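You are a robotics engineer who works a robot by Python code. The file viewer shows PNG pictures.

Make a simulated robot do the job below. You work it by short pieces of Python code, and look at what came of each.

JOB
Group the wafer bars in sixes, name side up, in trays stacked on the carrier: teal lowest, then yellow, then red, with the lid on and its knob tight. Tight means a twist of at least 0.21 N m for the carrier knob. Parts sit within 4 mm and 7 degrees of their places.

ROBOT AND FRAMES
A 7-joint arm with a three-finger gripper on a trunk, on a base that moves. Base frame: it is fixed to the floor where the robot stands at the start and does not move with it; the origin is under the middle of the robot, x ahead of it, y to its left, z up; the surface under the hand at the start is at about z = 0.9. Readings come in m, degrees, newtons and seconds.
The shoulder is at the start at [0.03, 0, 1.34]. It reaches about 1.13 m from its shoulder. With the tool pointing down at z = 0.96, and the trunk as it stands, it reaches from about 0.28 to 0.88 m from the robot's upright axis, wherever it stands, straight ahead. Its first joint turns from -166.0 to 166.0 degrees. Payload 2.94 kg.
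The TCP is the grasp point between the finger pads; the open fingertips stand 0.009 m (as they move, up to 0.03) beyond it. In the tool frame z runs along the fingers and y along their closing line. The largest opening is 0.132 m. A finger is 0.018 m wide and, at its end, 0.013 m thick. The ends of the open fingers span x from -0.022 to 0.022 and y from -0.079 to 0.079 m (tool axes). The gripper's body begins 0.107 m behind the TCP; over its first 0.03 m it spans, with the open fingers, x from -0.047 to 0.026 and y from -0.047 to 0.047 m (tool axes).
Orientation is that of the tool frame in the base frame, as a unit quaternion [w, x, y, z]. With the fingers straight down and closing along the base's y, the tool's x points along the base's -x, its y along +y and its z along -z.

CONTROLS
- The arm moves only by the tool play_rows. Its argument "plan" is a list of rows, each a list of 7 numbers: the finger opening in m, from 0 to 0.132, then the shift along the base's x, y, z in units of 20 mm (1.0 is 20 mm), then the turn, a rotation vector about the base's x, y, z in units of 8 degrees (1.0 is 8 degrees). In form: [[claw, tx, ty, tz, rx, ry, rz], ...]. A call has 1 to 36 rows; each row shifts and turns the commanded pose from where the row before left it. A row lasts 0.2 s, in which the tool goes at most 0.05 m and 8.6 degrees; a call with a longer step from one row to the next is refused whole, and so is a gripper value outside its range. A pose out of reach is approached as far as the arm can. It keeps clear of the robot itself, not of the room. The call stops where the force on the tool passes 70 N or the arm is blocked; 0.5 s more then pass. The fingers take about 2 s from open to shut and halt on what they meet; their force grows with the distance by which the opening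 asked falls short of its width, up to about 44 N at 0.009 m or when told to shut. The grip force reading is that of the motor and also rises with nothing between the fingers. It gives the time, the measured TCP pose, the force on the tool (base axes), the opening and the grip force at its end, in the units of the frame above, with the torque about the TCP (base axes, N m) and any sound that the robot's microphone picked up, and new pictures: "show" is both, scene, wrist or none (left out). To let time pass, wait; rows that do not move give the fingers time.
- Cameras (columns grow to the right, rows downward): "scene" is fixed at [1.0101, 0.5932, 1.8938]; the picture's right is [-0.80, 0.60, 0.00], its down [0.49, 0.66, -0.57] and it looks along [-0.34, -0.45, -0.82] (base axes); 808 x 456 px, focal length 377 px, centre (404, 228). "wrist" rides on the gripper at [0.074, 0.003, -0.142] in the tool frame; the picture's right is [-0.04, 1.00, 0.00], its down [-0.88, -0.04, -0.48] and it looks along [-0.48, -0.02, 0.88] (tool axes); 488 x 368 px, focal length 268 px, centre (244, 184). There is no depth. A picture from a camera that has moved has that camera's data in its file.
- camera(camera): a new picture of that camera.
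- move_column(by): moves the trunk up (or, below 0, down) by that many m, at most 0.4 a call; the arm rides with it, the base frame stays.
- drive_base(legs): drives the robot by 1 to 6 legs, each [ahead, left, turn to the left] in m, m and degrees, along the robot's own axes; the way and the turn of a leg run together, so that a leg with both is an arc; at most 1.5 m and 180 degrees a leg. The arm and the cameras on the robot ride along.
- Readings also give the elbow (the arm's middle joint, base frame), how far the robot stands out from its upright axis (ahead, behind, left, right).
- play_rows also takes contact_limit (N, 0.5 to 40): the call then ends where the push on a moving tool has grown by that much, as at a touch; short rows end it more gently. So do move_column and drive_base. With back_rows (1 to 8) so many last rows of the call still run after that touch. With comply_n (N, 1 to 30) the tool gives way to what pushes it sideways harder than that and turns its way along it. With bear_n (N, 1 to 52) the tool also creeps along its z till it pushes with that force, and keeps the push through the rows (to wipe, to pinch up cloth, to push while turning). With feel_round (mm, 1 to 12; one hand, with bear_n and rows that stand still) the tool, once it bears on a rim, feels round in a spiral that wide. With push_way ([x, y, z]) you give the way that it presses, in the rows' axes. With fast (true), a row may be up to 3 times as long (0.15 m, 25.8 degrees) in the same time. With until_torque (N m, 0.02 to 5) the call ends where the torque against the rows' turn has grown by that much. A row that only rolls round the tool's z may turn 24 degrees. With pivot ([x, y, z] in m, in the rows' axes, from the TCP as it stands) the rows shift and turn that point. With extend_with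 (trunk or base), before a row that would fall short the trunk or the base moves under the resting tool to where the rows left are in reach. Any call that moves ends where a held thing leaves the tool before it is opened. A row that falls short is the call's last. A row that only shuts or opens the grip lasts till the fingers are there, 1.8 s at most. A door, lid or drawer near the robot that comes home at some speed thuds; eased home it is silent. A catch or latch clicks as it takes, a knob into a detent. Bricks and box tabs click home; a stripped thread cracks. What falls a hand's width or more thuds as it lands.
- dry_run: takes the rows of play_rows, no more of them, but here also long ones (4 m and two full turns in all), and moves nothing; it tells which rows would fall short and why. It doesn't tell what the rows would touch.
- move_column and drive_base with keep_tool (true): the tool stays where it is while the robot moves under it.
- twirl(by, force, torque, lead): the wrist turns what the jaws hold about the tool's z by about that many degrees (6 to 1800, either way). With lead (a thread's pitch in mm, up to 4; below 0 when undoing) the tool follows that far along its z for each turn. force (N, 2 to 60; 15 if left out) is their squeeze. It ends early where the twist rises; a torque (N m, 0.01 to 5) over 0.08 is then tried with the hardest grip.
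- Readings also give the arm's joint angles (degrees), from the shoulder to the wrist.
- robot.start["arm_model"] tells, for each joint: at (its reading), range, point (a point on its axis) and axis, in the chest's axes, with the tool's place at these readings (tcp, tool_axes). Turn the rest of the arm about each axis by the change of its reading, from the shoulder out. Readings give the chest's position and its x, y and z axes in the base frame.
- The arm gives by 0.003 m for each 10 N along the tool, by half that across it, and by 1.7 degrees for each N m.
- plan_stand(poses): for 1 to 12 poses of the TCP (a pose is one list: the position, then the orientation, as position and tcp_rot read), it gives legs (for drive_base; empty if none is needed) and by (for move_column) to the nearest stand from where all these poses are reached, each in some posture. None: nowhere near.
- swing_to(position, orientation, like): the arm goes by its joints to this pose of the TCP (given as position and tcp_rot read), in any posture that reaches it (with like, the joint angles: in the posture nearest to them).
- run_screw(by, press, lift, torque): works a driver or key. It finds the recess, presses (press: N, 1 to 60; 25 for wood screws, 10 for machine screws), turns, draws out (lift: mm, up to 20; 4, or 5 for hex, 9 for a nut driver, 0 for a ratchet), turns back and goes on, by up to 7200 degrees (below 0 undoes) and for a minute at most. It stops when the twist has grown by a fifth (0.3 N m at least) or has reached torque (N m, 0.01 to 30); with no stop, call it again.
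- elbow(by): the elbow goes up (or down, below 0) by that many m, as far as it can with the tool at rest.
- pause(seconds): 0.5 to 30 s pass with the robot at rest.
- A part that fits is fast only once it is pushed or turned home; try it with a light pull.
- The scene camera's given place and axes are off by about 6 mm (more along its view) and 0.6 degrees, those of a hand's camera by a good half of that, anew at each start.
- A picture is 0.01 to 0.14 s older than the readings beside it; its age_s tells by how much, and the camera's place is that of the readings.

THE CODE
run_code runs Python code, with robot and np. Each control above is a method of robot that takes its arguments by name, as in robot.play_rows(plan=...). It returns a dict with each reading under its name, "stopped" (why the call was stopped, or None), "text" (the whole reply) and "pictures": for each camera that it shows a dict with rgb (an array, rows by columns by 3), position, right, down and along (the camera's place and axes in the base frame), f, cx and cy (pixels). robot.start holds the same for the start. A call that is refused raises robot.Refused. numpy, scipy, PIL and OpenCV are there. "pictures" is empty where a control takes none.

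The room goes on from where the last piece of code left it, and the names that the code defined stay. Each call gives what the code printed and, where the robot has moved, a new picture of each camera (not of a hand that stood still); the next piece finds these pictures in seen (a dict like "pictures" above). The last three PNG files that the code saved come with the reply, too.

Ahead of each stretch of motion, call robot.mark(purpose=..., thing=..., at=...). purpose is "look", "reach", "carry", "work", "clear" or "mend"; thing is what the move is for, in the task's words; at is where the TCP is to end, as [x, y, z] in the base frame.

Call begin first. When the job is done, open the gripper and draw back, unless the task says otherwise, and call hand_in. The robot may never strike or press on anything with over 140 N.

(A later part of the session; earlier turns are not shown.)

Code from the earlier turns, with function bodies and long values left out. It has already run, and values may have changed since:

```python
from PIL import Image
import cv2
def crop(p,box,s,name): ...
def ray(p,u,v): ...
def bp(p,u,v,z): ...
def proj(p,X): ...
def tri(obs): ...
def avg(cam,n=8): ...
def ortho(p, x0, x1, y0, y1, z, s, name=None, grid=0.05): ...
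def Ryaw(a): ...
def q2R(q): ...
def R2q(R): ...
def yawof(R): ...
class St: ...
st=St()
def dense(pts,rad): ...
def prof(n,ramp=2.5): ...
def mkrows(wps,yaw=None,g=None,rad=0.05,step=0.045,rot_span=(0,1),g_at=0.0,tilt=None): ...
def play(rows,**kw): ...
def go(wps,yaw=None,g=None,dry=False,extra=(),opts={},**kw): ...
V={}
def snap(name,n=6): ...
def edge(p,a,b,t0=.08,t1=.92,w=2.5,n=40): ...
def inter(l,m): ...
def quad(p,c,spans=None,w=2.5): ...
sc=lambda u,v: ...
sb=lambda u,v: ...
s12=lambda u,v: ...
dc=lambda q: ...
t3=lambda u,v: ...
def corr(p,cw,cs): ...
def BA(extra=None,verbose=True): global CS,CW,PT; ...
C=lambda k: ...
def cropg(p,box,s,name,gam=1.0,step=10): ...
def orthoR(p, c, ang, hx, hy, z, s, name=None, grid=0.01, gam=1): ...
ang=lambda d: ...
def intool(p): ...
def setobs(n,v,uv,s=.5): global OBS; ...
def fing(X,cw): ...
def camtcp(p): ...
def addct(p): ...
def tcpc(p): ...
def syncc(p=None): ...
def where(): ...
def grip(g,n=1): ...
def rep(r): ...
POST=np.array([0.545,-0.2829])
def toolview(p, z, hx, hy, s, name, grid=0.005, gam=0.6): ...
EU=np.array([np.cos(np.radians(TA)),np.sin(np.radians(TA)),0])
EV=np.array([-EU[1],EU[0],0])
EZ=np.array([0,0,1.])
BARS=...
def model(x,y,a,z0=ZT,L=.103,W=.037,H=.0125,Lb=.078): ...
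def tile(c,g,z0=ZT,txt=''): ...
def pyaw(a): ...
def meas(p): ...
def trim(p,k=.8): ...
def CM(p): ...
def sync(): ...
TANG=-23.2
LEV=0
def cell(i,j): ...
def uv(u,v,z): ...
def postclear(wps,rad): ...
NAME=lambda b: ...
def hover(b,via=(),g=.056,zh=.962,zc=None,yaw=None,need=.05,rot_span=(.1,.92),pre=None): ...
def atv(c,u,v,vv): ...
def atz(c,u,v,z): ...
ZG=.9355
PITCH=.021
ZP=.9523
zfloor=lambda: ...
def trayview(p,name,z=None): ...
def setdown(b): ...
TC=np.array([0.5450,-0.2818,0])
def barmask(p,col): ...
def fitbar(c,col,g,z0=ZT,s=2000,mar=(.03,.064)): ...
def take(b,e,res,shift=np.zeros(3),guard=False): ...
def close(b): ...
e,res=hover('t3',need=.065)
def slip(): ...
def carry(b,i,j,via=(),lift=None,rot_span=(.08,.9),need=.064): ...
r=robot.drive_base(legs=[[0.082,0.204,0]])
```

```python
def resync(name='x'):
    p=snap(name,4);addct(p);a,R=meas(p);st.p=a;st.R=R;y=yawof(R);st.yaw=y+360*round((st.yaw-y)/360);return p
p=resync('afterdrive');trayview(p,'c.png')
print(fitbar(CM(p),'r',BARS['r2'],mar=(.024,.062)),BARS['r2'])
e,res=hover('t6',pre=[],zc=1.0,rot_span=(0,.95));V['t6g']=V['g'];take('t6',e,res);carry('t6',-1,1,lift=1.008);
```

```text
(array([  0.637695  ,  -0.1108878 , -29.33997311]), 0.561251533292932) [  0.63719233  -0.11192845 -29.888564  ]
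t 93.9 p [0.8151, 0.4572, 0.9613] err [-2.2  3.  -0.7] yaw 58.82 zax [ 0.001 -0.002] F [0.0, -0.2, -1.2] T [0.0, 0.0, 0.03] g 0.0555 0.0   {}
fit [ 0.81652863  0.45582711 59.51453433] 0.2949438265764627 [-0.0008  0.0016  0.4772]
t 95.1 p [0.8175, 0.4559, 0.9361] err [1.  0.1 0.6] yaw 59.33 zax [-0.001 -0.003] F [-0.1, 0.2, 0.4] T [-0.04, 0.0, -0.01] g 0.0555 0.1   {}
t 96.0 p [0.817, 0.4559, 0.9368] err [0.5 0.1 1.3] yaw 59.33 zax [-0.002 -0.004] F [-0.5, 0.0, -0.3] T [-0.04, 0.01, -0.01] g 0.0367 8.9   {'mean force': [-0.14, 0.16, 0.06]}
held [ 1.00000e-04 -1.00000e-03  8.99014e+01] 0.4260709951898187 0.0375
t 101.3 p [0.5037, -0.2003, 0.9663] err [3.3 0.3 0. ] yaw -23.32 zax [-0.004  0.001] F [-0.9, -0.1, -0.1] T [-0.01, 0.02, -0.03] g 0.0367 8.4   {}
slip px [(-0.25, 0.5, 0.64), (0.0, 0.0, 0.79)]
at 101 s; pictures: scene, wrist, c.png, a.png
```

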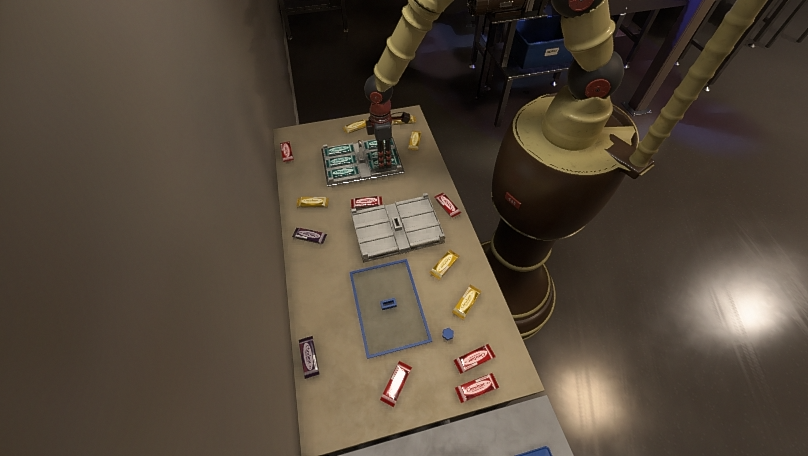

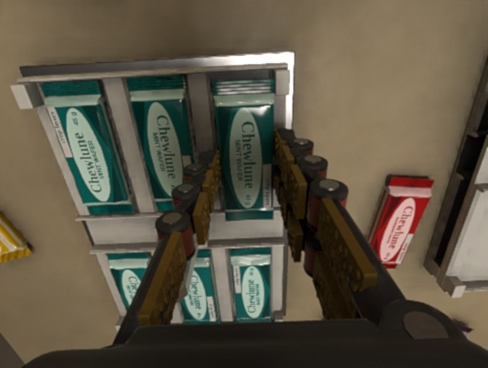

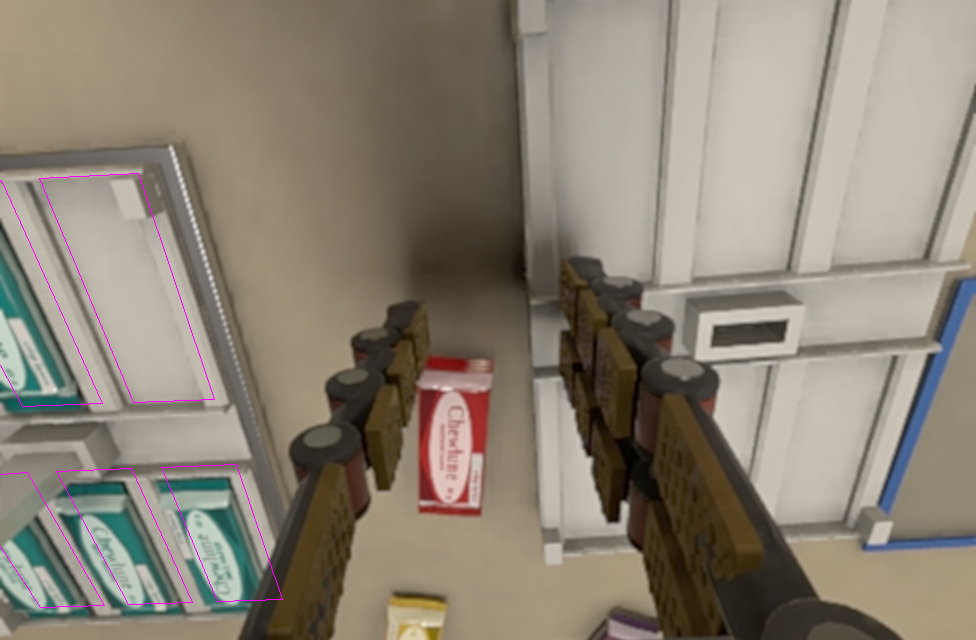

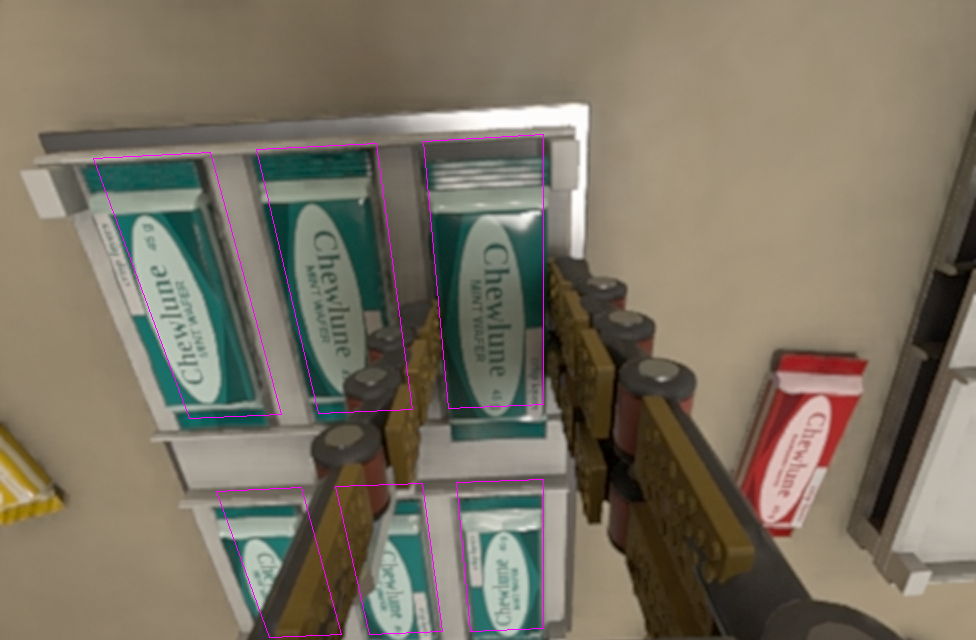

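```python
print(tcpc(V['p'])[0]-st.p)
p=snap('p',3);print(tcpc(p)[0]-st.p);trayview(p,'a.png')
toolview(p,st.p[2]-.924,.05,.07,7000,'c.png');
```

```text
[ 0.00397283 -0.00078964  0.00033305]
[ 0.00397283 -0.00078964  0.00033305]
at 101 s; pictures: a.png, c.png
```

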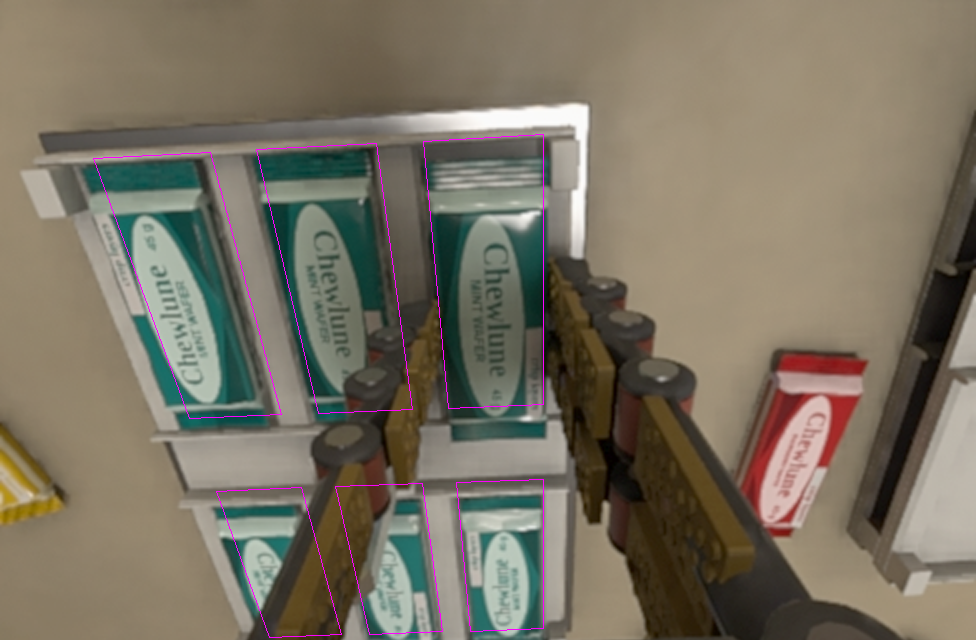

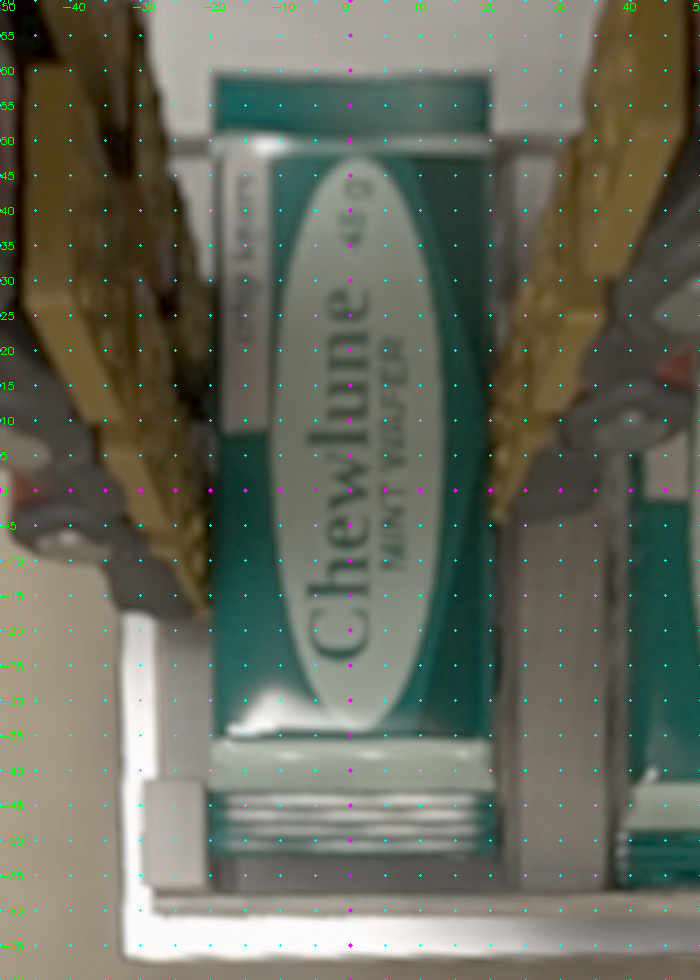

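```python
def trayview(p,name,box=(0,30,488,260),s=3,dv=(0,0,0)):
    c=CM(p);im=cv2.resize((255*(p['rgb']/255.)**.7).astype(np.uint8),None,fx=s,fy=s,interpolation=cv2.INTER_CUBIC)
    an=np.radians(TANG+dv[2]);eu=np.array([np.cos(an),np.sin(an),0]);ev=np.array([-eu[1],eu[0],0]);O=TC+dv[0]*eu/1000+dv[1]*ev/1000+zfloor()*EZ
    P=lambda u,v,z:O+(u*eu+v*ev+z*EZ)/1000
    def dots(a,b,col,n):
        for t in np.linspace(0,1,n):
            X=a+(b-a)*t
            if (X-c['position'])@c['along']>.02: cv2.circle(im,tuple(int(k) for k in np.round(proj(c,X)*s-.5)),1,col,-1)
    for su in(-1,1):
        for u in(18.3,130): dots(P(su*u,-89,10.5),P(su*u,89,10.5),(255,0,255),25)
        for sv in(-1,1):
            for v in(22.6,34.8,79.8,89): dots(P(su*21,sv*v,4),P(su*112,sv*v,4),(255,0,0),12)
            Q=[P(su*a,sv*b,17) for a,b in((113.5,80),(128.5,80),(128.5,88.7),(113.5,88.7))]
            for k in range(4):dots(Q[k],Q[k-1],(0,0,255),3)
    Image.fromarray(im[box[1]*s:box[3]*s,box[0]*s:box[2]*s]).save(name)
trayview(V['p'],'a.png',(0,40,320,260),5)
```

```text
at 101 s; pictures: a.png
```

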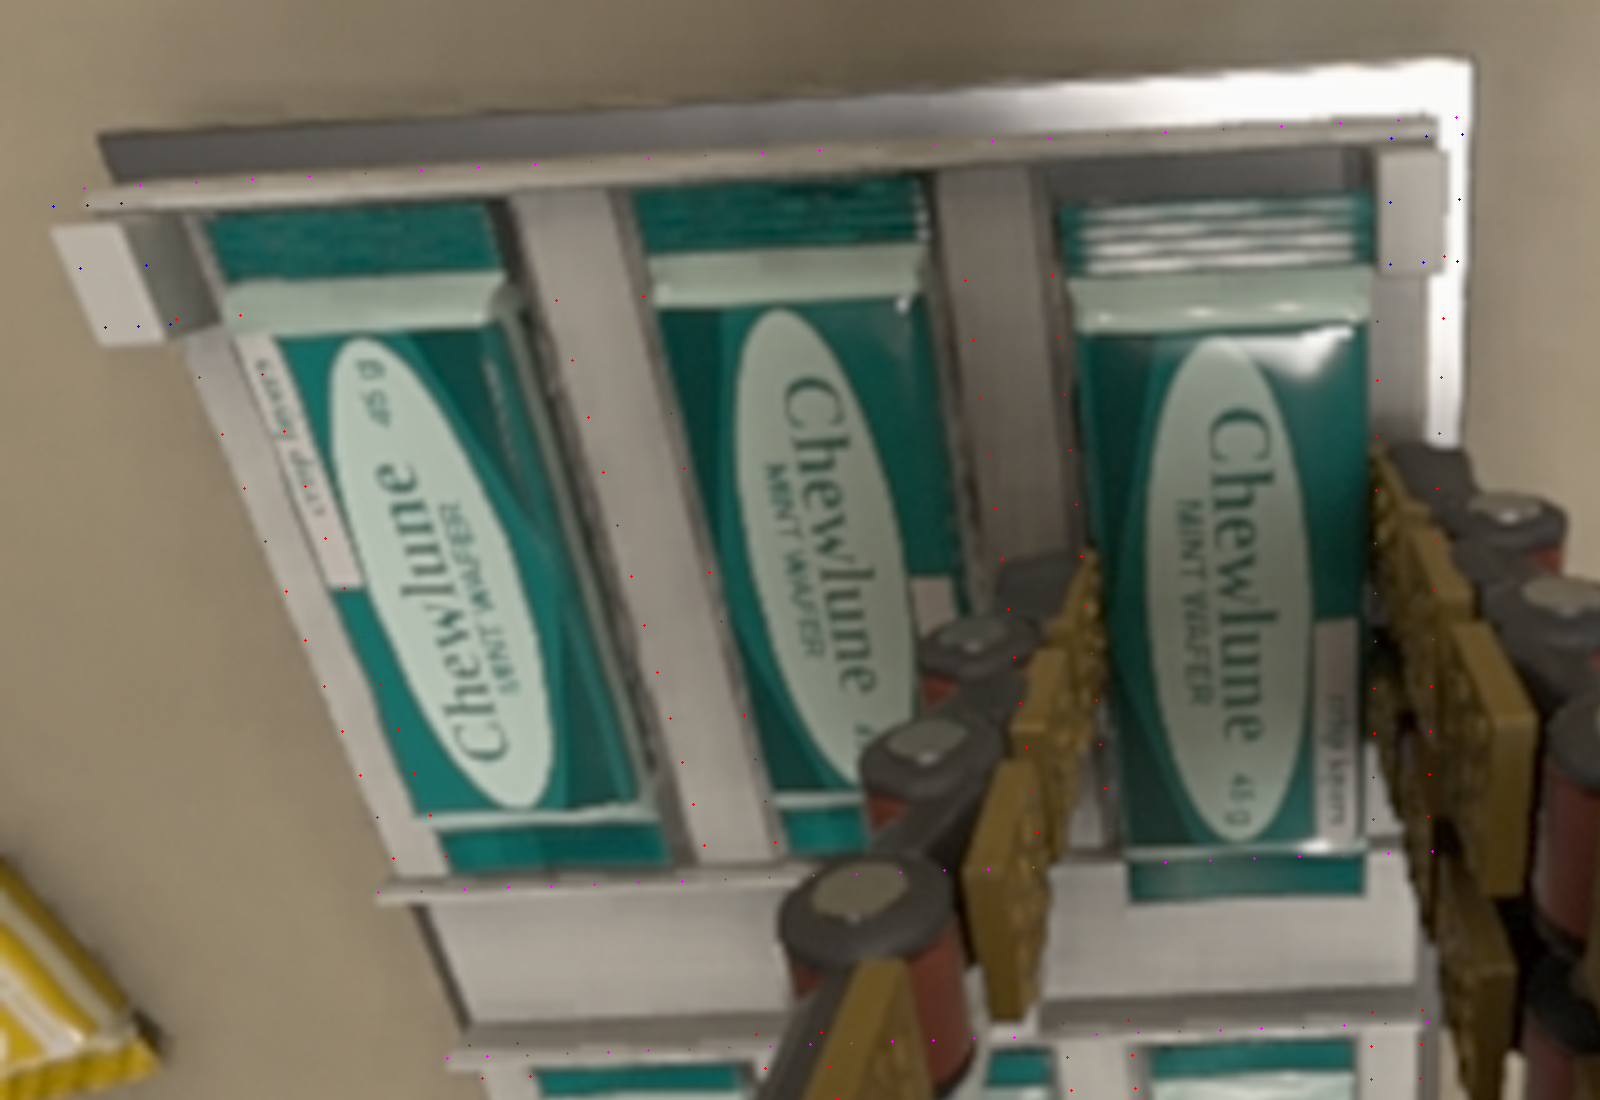

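```python
def cell(i,j):
    eu=np.array([np.cos(np.radians(TANG)),np.sin(np.radians(TANG)),0]);ev=np.array([-eu[1],eu[0],0]);return TC+i*.0735*eu+j*.0564*ev
st.place=st.place-.0013*EV+.0006*EU
setdown('t6')
c=CM(V['afterdrive']);h2=bp(c,749/2,332/2,.941);print(h2,ang(bp(c,930/2,347/2,.934)-bp(c,540/2,372/2,.934))-90)
orthoR(c,h2[:2],-23,.04,.1,.941,5000,'c.png');
```

```text
t 102.8 p [0.5001, -0.202, 0.953] err [-0.3  0.1  0.7] yaw -23.43 zax [ 0.002 -0.002] F [0.1, 0.4, -0.6] T [-0.03, -0.01, 0.03] g 0.0367 9.0   {}
t 103.8 p [0.5002, -0.2024, 0.9532] err [-0.2 -0.3  0.9] yaw -23.43 zax [ 0.002 -0.002] F [0.0, 0.2, 0.5] T [-0.01, 0.02, 0.01] g 0.0452 0.0   {'mean force': [0.17, 0.04, -0.37]}
[0.61901305 0.03847889 0.941     ] -21.70004427180379
at 104 s; pictures: scene, wrist, b.png, c.png
```

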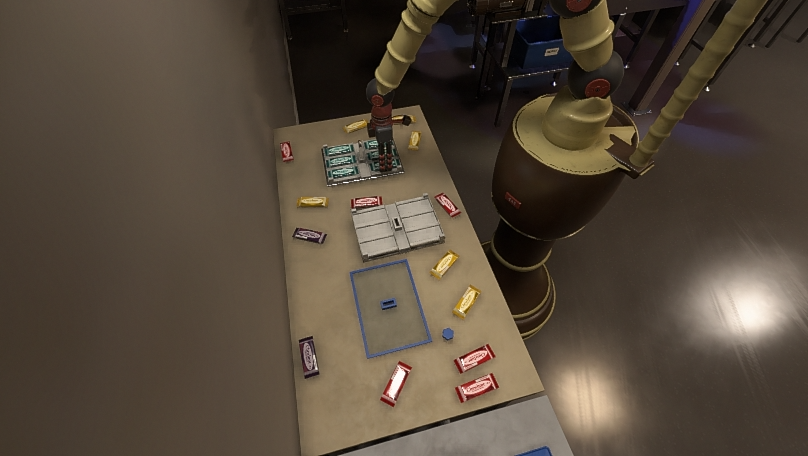

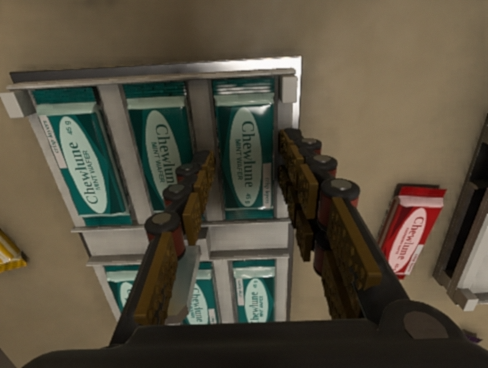

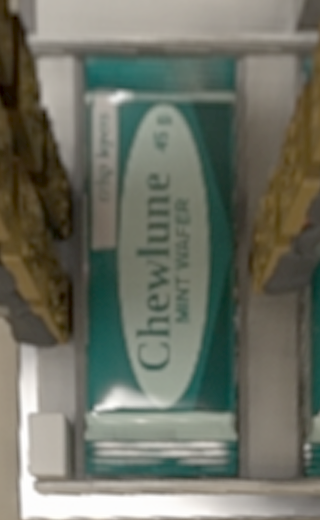

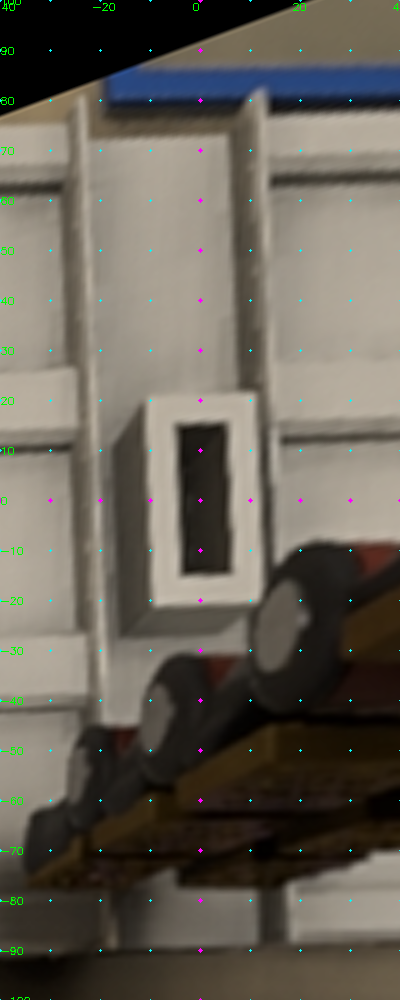

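```python
H2=np.array([0.620,0.038])
robot.mark(purpose='reach',thing='second tray',at=[*H2,.967])
wps=[[*st.p[:2],1.0],[*H2,1.0],[*H2,.979]];print(postclear(wps,[.025,.018]))
go(wps,yaw=69,g=.032,rad=[.025,.018],rot_span=(.08,.95),g_at=.12)
p=snap('g',4);print(meas(p)[0]);toolview(p,meas(p)[0][2]-.9408,.04,.1,6000,'a.png');
S4=avg('scene',6);crop(S4,(305,120,425,200),10,'b.png')
```

```text
0.08099394545979487
t 107.9 p [0.621, 0.0383, 0.979] err [1.  0.3 0. ] yaw 68.81 zax [0.003 0.007] F [-0.1, -0.3, -0.5] T [0.02, 0.03, -0.01] g 0.0318 0.1   {}
[0.62120916 0.03900729 0.97915416]
at 108 s; pictures: scene, wrist, a.png, b.png
```

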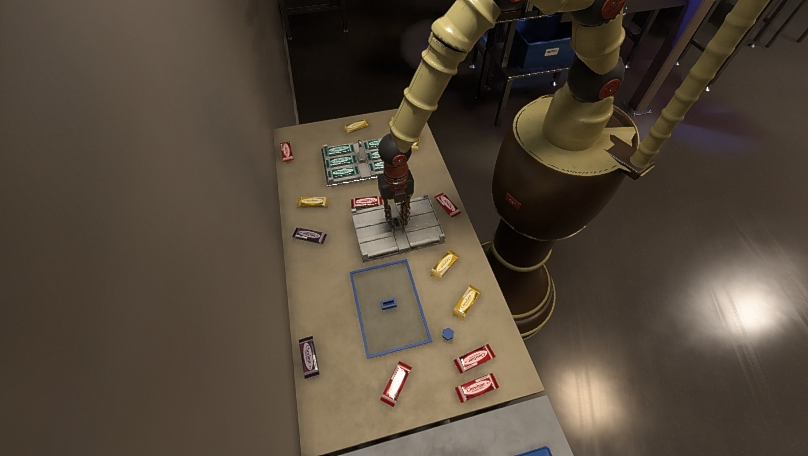

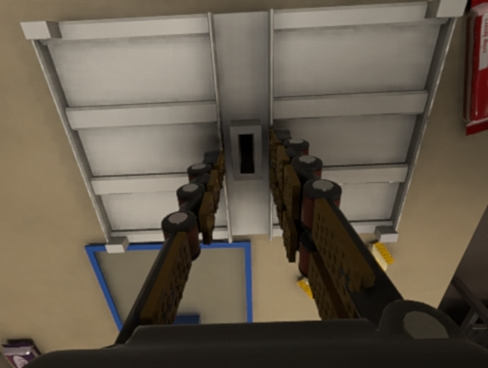

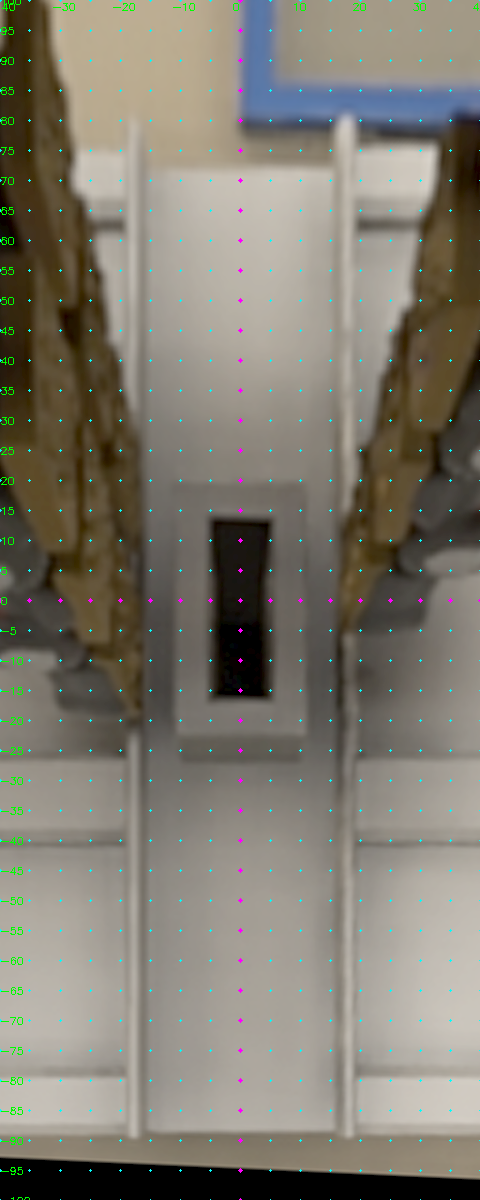

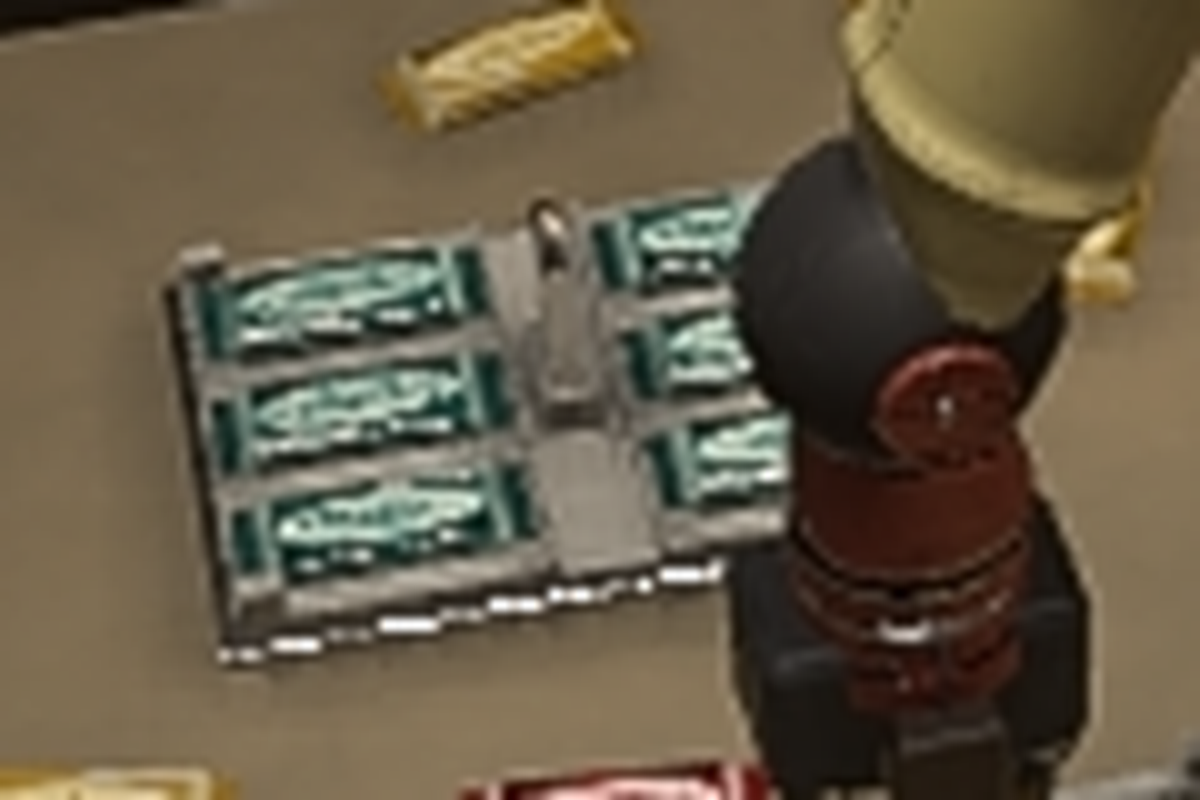

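```python
def takehub(du,dv,zc,thing,g=.016):
    a=st.p+du*Ryaw(st.yaw)@[0,-1,0]+dv*Ryaw(st.yaw)@[-1,0,0]
    r=go([a-.004*EZ,[*a[:2],zc-.003]],rad=.002,step=.004,opts=dict(contact_limit=3));assert abs(r['position'][2]-zc)<.003
    r=grip(g);assert .020<r['grip_width']<.025 and r['grip_force']>15;st.zt=r['position'][2]
    snap('h',3)
takehub(0,-.0012,.967,'second tray')
robot.mark(purpose='carry',thing='second tray',at=[*POST,0.977])
P2=np.array([0.5450,-0.2822])
go([[*st.p[:2],1.075],[*P2,1.075],[*P2,1.056]],yaw=66.85,rad=[.07,.018],step=.04)
p=snap('p',4);print(meas(p)[0]);toolview(p,meas(p)[0][2]-1.003,.03,.04,10000,'a.png');toolview(p,.0265,.03,.04,10000,'b.png');
```

```text
t 109.6 p [0.6199, 0.0377, 0.9664] err [0.3 0.8 2.4] yaw 68.81 zax [0.001 0.006] F [-1.1, 0.0, 1.3] T [0.02, 0.0, 0.02] g 0.0318 0.4   {}
t 110.8 p [0.6188, 0.0379, 0.9662] err [-0.8  1.   2.2] yaw 68.81 zax [0.001 0.006] F [-0.6, 0.1, 3.0] T [-0.24, 0.03, -0.07] g 0.022 27.2   {'mean force': [-0.04, -0.54, 1.61]}
t 113.9 p [0.546, -0.2803, 1.0587] err [1.  1.9 2.7] yaw 67.00 zax [0.006 0.002] F [-1.0, 0.7, -3.1] T [-0.03, -0.01, 0.0] g 0.022 26.5   {}
[ 0.54546227 -0.28072951  1.05810327]
at 114 s; pictures: scene, wrist, a.png, b.png
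```

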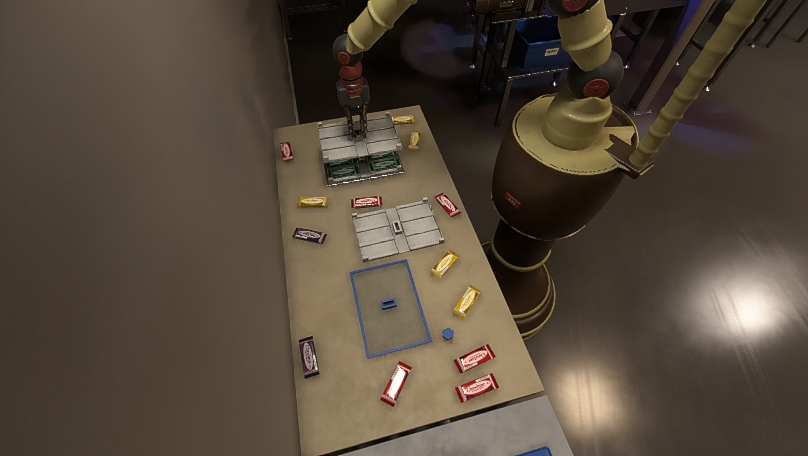

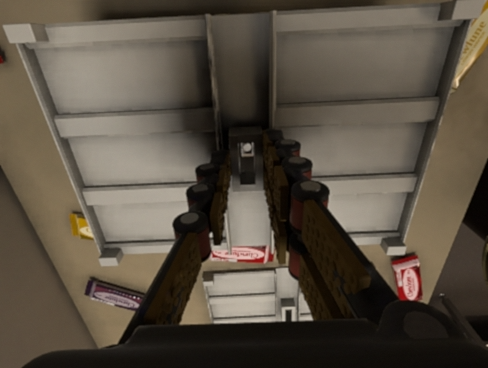

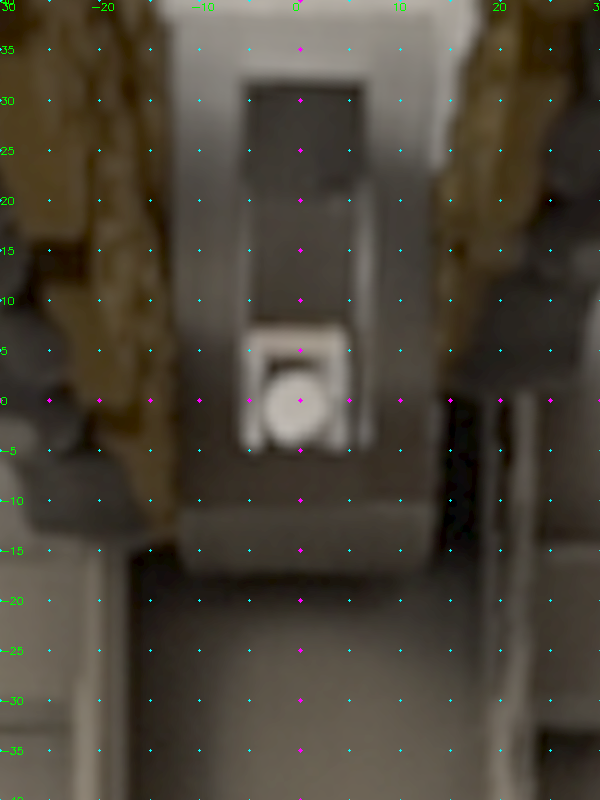

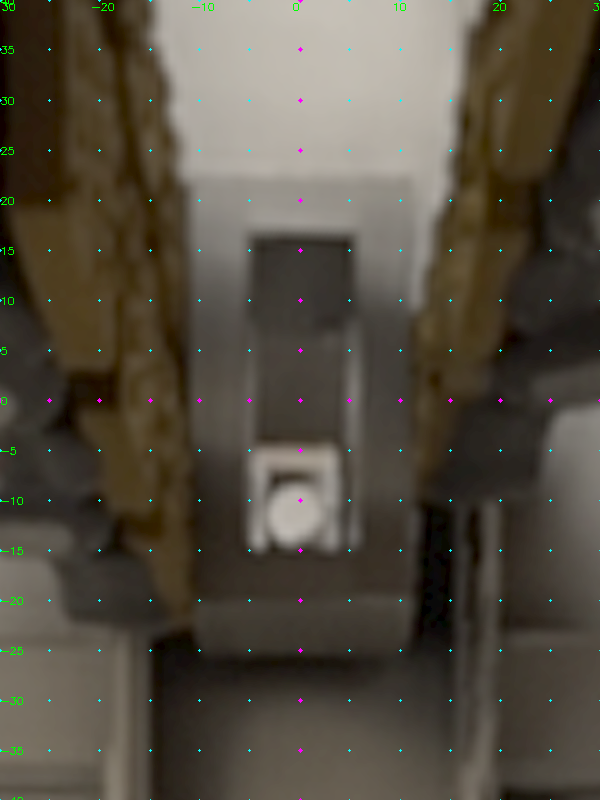

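```python
st.p[2]=1.058
a=st.p-0.0006*EU-0.0015*EV
go([a-0.003*EZ,[*a[:2],0.973]],rad=.001,step=.008,opts=dict(contact_limit=7))
p=snap('d',4);print(meas(p)[0]);toolview(p,meas(p)[0][2]-1.003,.03,.04,10000,'a.png');crop(avg('scene',4),(305,110,425,200),10,'b.png')
```

```text
t 118.1 p [0.5442, -0.2819, 0.9778] err [0.3 1.4 4.8] yaw 67.00 zax [-0.001  0.004] F [1.0, 2.6, -0.8] T [0.05, 0.01, -0.04] g 0.022 27.2 STOP stopped in row 14: the force on the tool changed by as much as was asked; the commanded pose now lies on the r {}
[ 0.54433991 -0.28218329  0.97763607]
at 118 s; pictures: scene, wrist, a.png, b.png
```

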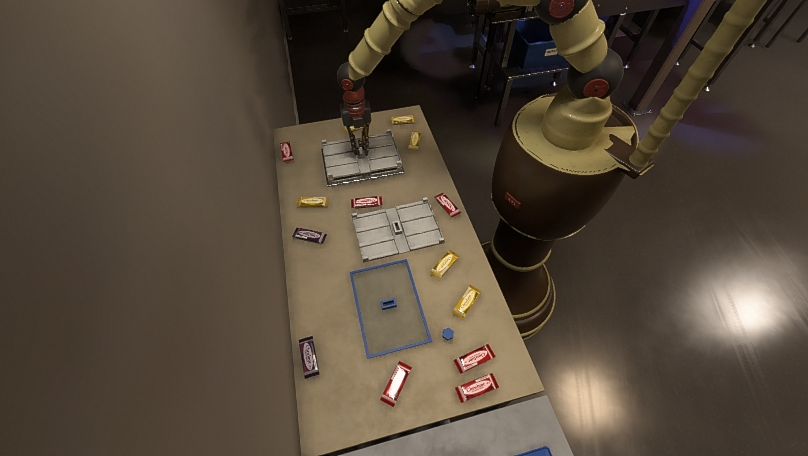

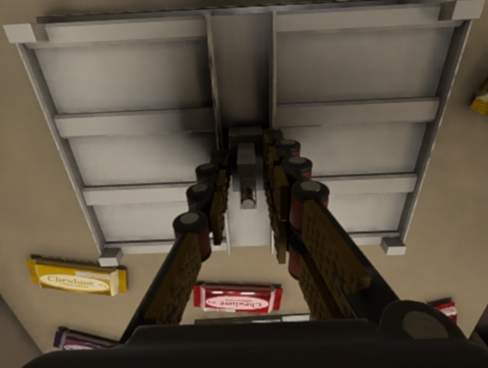

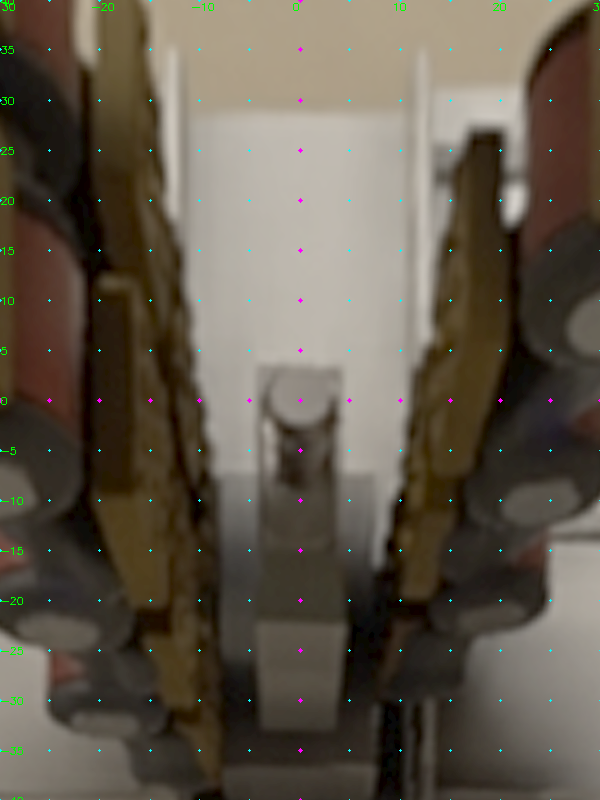

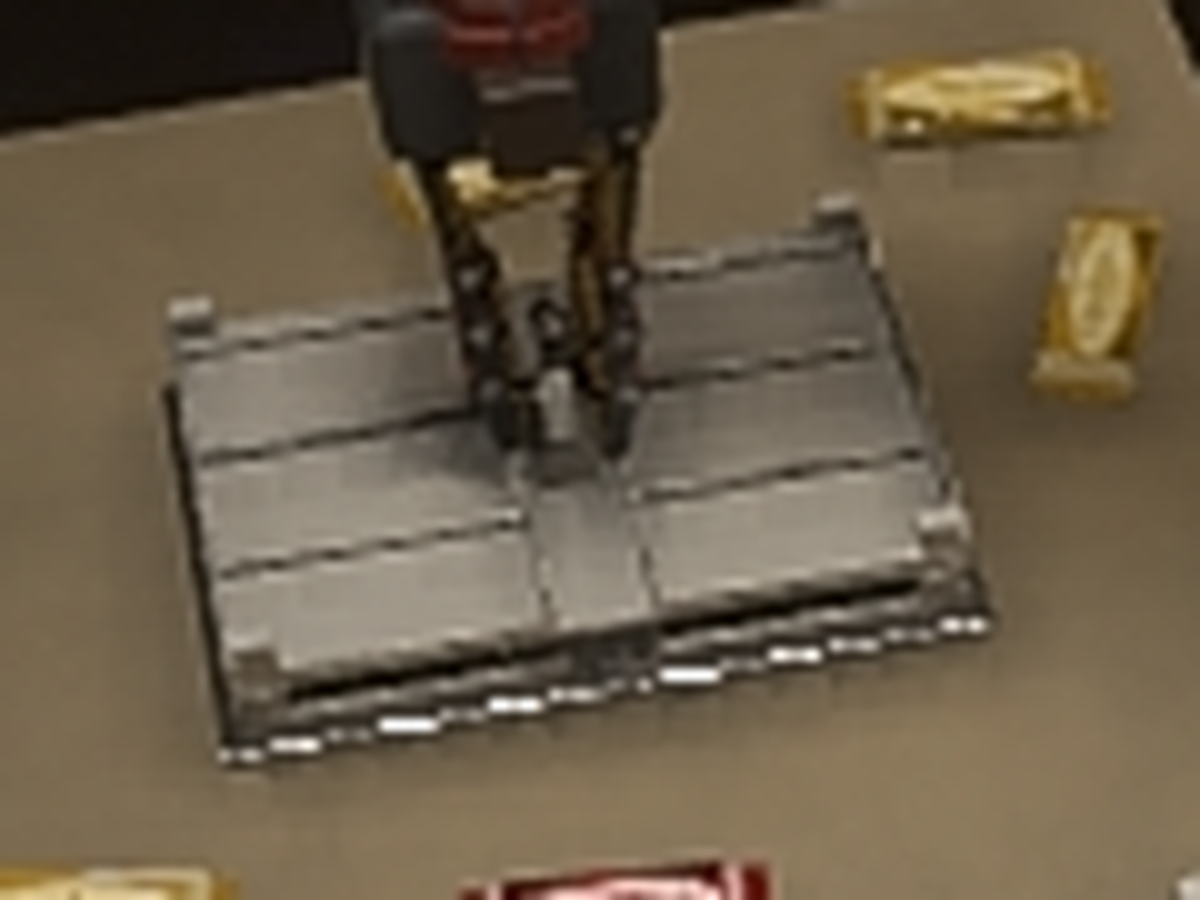

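```python
LEV=1;PITCH=.0215;ZP=.9526;TC=np.array([0.5449,-0.2818,0]);TANG=-23.05
robot.mark(purpose='clear',thing='second tray',at=list(st.p-.06*EV+.03*EZ))
grip(0.032)
e,res=hover('y1',pre=[st.p+.025*EZ,st.p-.06*EV+.03*EZ],zc=1.003,rot_span=(.3,.95))
take('y1',e,res);carry('y1',1,-1);
```

```text
t 119.2 p [0.5449, -0.2836, 0.9787] err [ 0.7 -1.7  0.9] yaw 67.00 zax [-0.001  0.004] F [0.3, 0.0, 0.9] T [0.01, -0.01, 0.04] g 0.0315 0.1   {'mean force': [0.36, 1.13, -0.1]}
t 123.8 p [0.4561, -0.4549, 0.9607] err [-1.4 -0.2 -1.3] yaw -8.26 zax [ 0.004 -0.002] F [-0.7, 0.8, -0.9] T [-0.01, 0.02, 0.0] g 0.0554 0.1   {}
fit [ 0.45763723 -0.4544766  -8.09176428] 0.3883981223377191 [2.000e-04 2.000e-04 2.578e-01]
t 125.0 p [0.4576, -0.454, 0.9366] err [-0.   0.5  1.1] yaw -8.26 zax [ 0.004 -0.   ] F [-0.1, 0.0, 0.2] T [-0.03, -0.01, 0.01] g 0.0554 0.1   {}
t 126.0 p [0.4568, -0.4547, 0.9357] err [-0.8 -0.2  0.2] yaw -8.26 zax [ 0.002 -0.   ] F [0.3, 0.7, 0.2] T [-0.03, 0.01, 0.01] g 0.0369 8.9   {'mean force': [0.04, -0.02, -0.1]}
held [3.00000e-04 8.00000e-04 8.99437e+01] 0.3079115433065414 0.037
t 128.1 p [0.5902, -0.3619, 0.9883] err [0.5 0.3 0.2] yaw -23.18 zax [-0.002  0.002] F [0.2, 0.3, -0.2] T [-0.01, -0.03, -0.01] g 0.0369 8.6   {}
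slip px [(0.0, 0.25, 0.91), (0.0, 0.0, 0.95)]
at 128 s; pictures: scene, wrist, a.png
```

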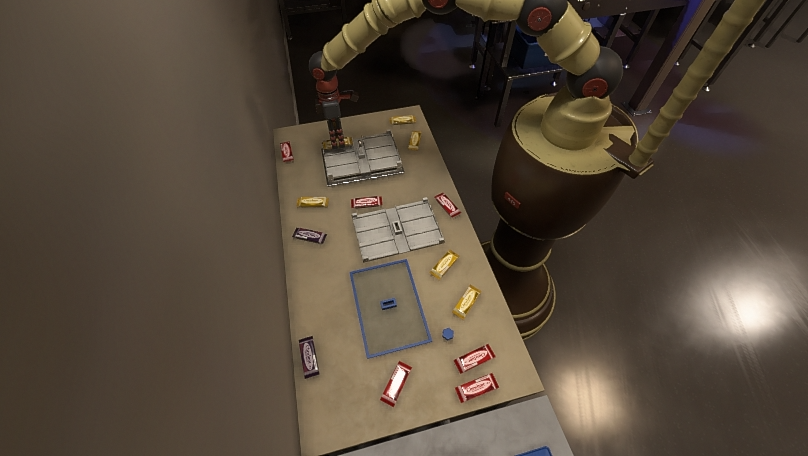

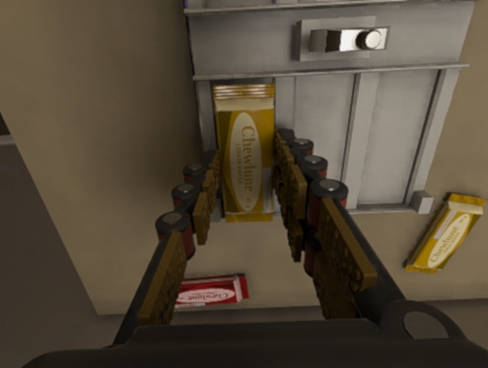

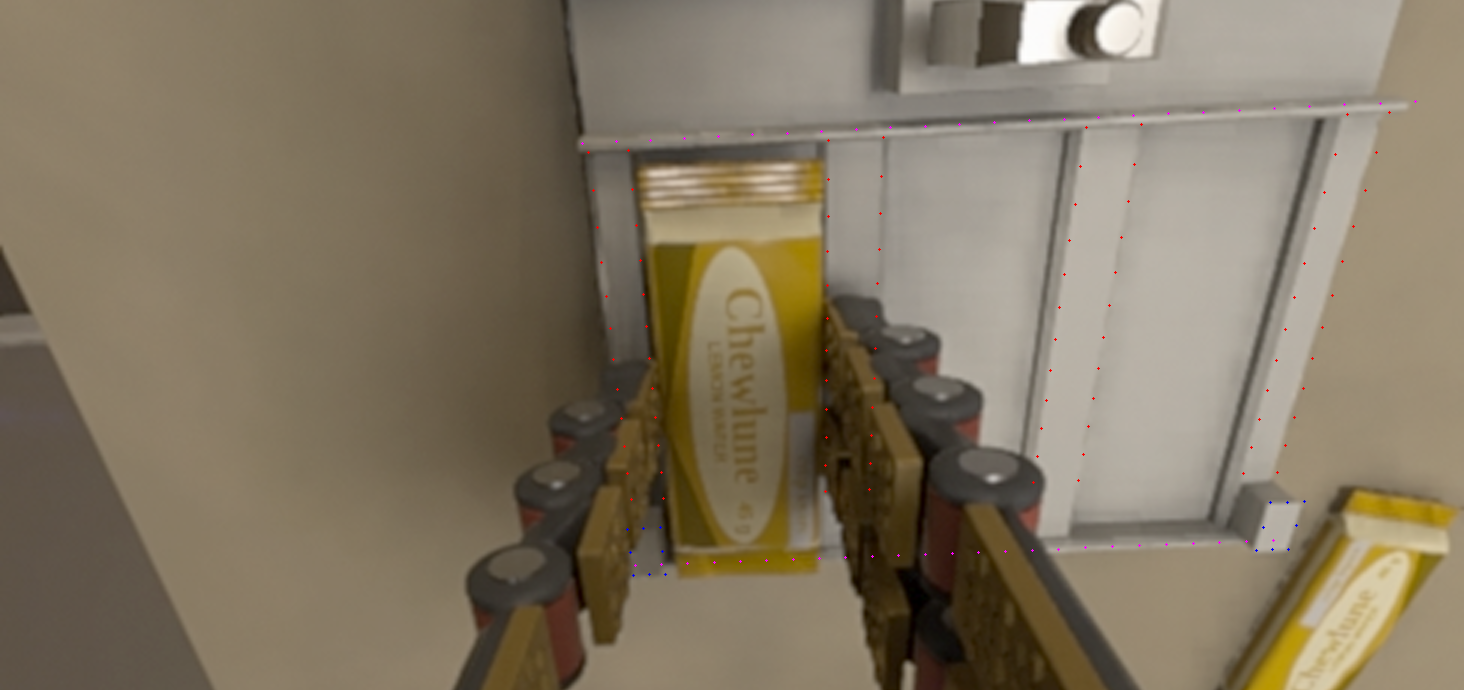

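```python
setdown('y1')
e,res=hover('y4',need=.065);take('y4',e,res);carry('y4',1,0);
```

```text
t 129.2 p [0.5907, -0.3609, 0.9743] err [1.  1.3 0.2] yaw -23.07 zax [-0.002  0.002] F [0.8, 0.5, -0.7] T [-0.03, 0.01, -0.05] g 0.0369 7.9   {}
t 130.0 p [0.5907, -0.3612, 0.9742] err [1.  1.  0.1] yaw -23.07 zax [0.002 0.002] F [-0.3, -0.2, -0.1] T [-0.01, -0.02, 0.03] g 0.0454 0.0   {'mean force': [0.04, -0.25, 0.04]}
t 132.5 p [0.7807, -0.2214, 0.9634] err [0.4 0.1 1.4] yaw -35.38 zax [-0.001 -0.004] F [0.2, -0.3, -0.1] T [0.05, 0.0, 0.0] g 0.0555 0.2   {}
fit [  0.78130404  -0.21952327 -35.91999821] 0.5889511654985029 [ 0.001   0.002  -0.1969]
t 133.6 p [0.7808, -0.2211, 0.9361] err [-0.5 -1.6  0.6] yaw -35.89 zax [0.001 0.004] F [0.1, 0.1, -0.1] T [0.01, 0.0, -0.01] g 0.0555 0.0   {}
t 134.6 p [0.7808, -0.2211, 0.9358] err [-0.5 -1.6  0.3] yaw -35.89 zax [-0.001  0.004] F [0.2, -0.7, 0.0] T [-0.03, 0.02, -0.04] g 0.0367 8.9   {'mean force': [0.09, -0.1, -0.17]}
held [-2.00000e-03  1.00000e-04  9.26828e+01] 3.5941112416254284 0.0357
Traceback (most recent call last):
  File "code51", line 3, in <module>
    e,res=hover('y4',need=.065);take('y4',e,res);carry('y4',1,0);
                                ~~~~^^^^^^^^^^^^
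  File "code37", line 6, in take
    close(b)
    ~~~~~^^^
  File "code37", line 10, in close
    assert res<1.2 and abs(o[1])<.005,'check the hold'
           ^^^^^^^^^^^^^^^^^^^^^^^^^^
AssertionError: check the hold
at 135 s; pictures: scene, wrist, b.png
```

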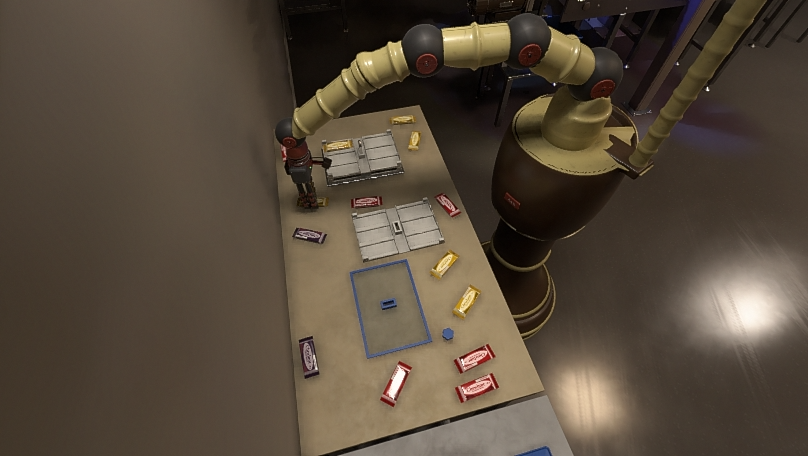

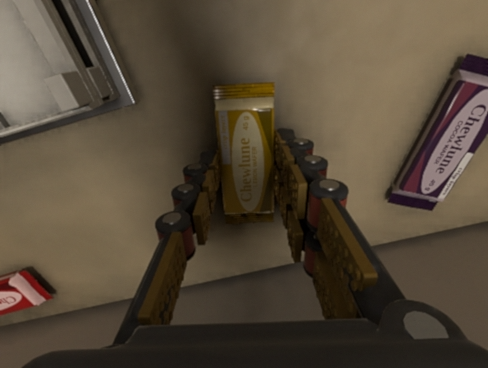

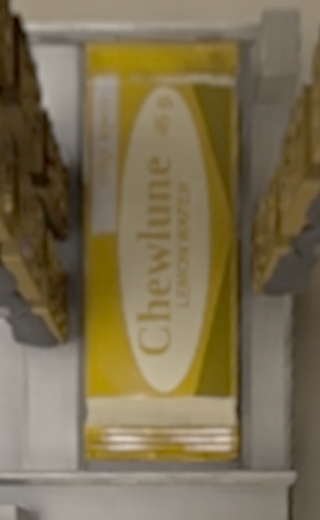

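```python
def barmask(p,col):
    im=cv2.GaussianBlur(p['rgb'].astype(np.float32),(0,0),.5)+1;R,G,B=im[...,0],im[...,1],im[...,2]
    if col=='t': m=(G/R>1.02)&(G>18)
    if col=='r': m=(R/G>1.55)&(R>22)&(G/B<1.6)|((R/G>2.3)&(R>22))
    if col=='y': m=(B/R<.45)&(R>24)&(R/G<1.7)
    m=m.astype(np.uint8);n,lab,stt,_=cv2.connectedComponentsWithStats(cv2.morphologyEx(m,cv2.MORPH_OPEN,np.ones((3,3),np.uint8)))
    return np.isin(lab,[i for i in range(1,n) if stt[i,4]>100])
q=toolview(V['h'],st.dz-.007,.04,.07,5000,'c.png');o,res=fitbar(q,'y',[0,0,90],z0=-st.dz,mar=(.0195,.06));print(o,res)
assert res<1.0
st.off=np.array([0,o[1],90.]);carry('y4',1,0);
```

```text
[1.71299658e-05 5.04848566e-04 8.99687953e+01] 0.46398335202086194
t 136.9 p [0.6107, -0.3118, 0.9895] err [-1.4 -1.4  1.4] yaw -23.43 zax [0.003 0.004] F [0.3, -0.4, 0.7] T [0.01, 0.01, 0.0] g 0.0367 8.1   {}
slip px [(0.0, 0.25, 0.81), (0.0, 0.0, 0.73)]
at 137 s; pictures: scene, wrist, c.png, a.png
```

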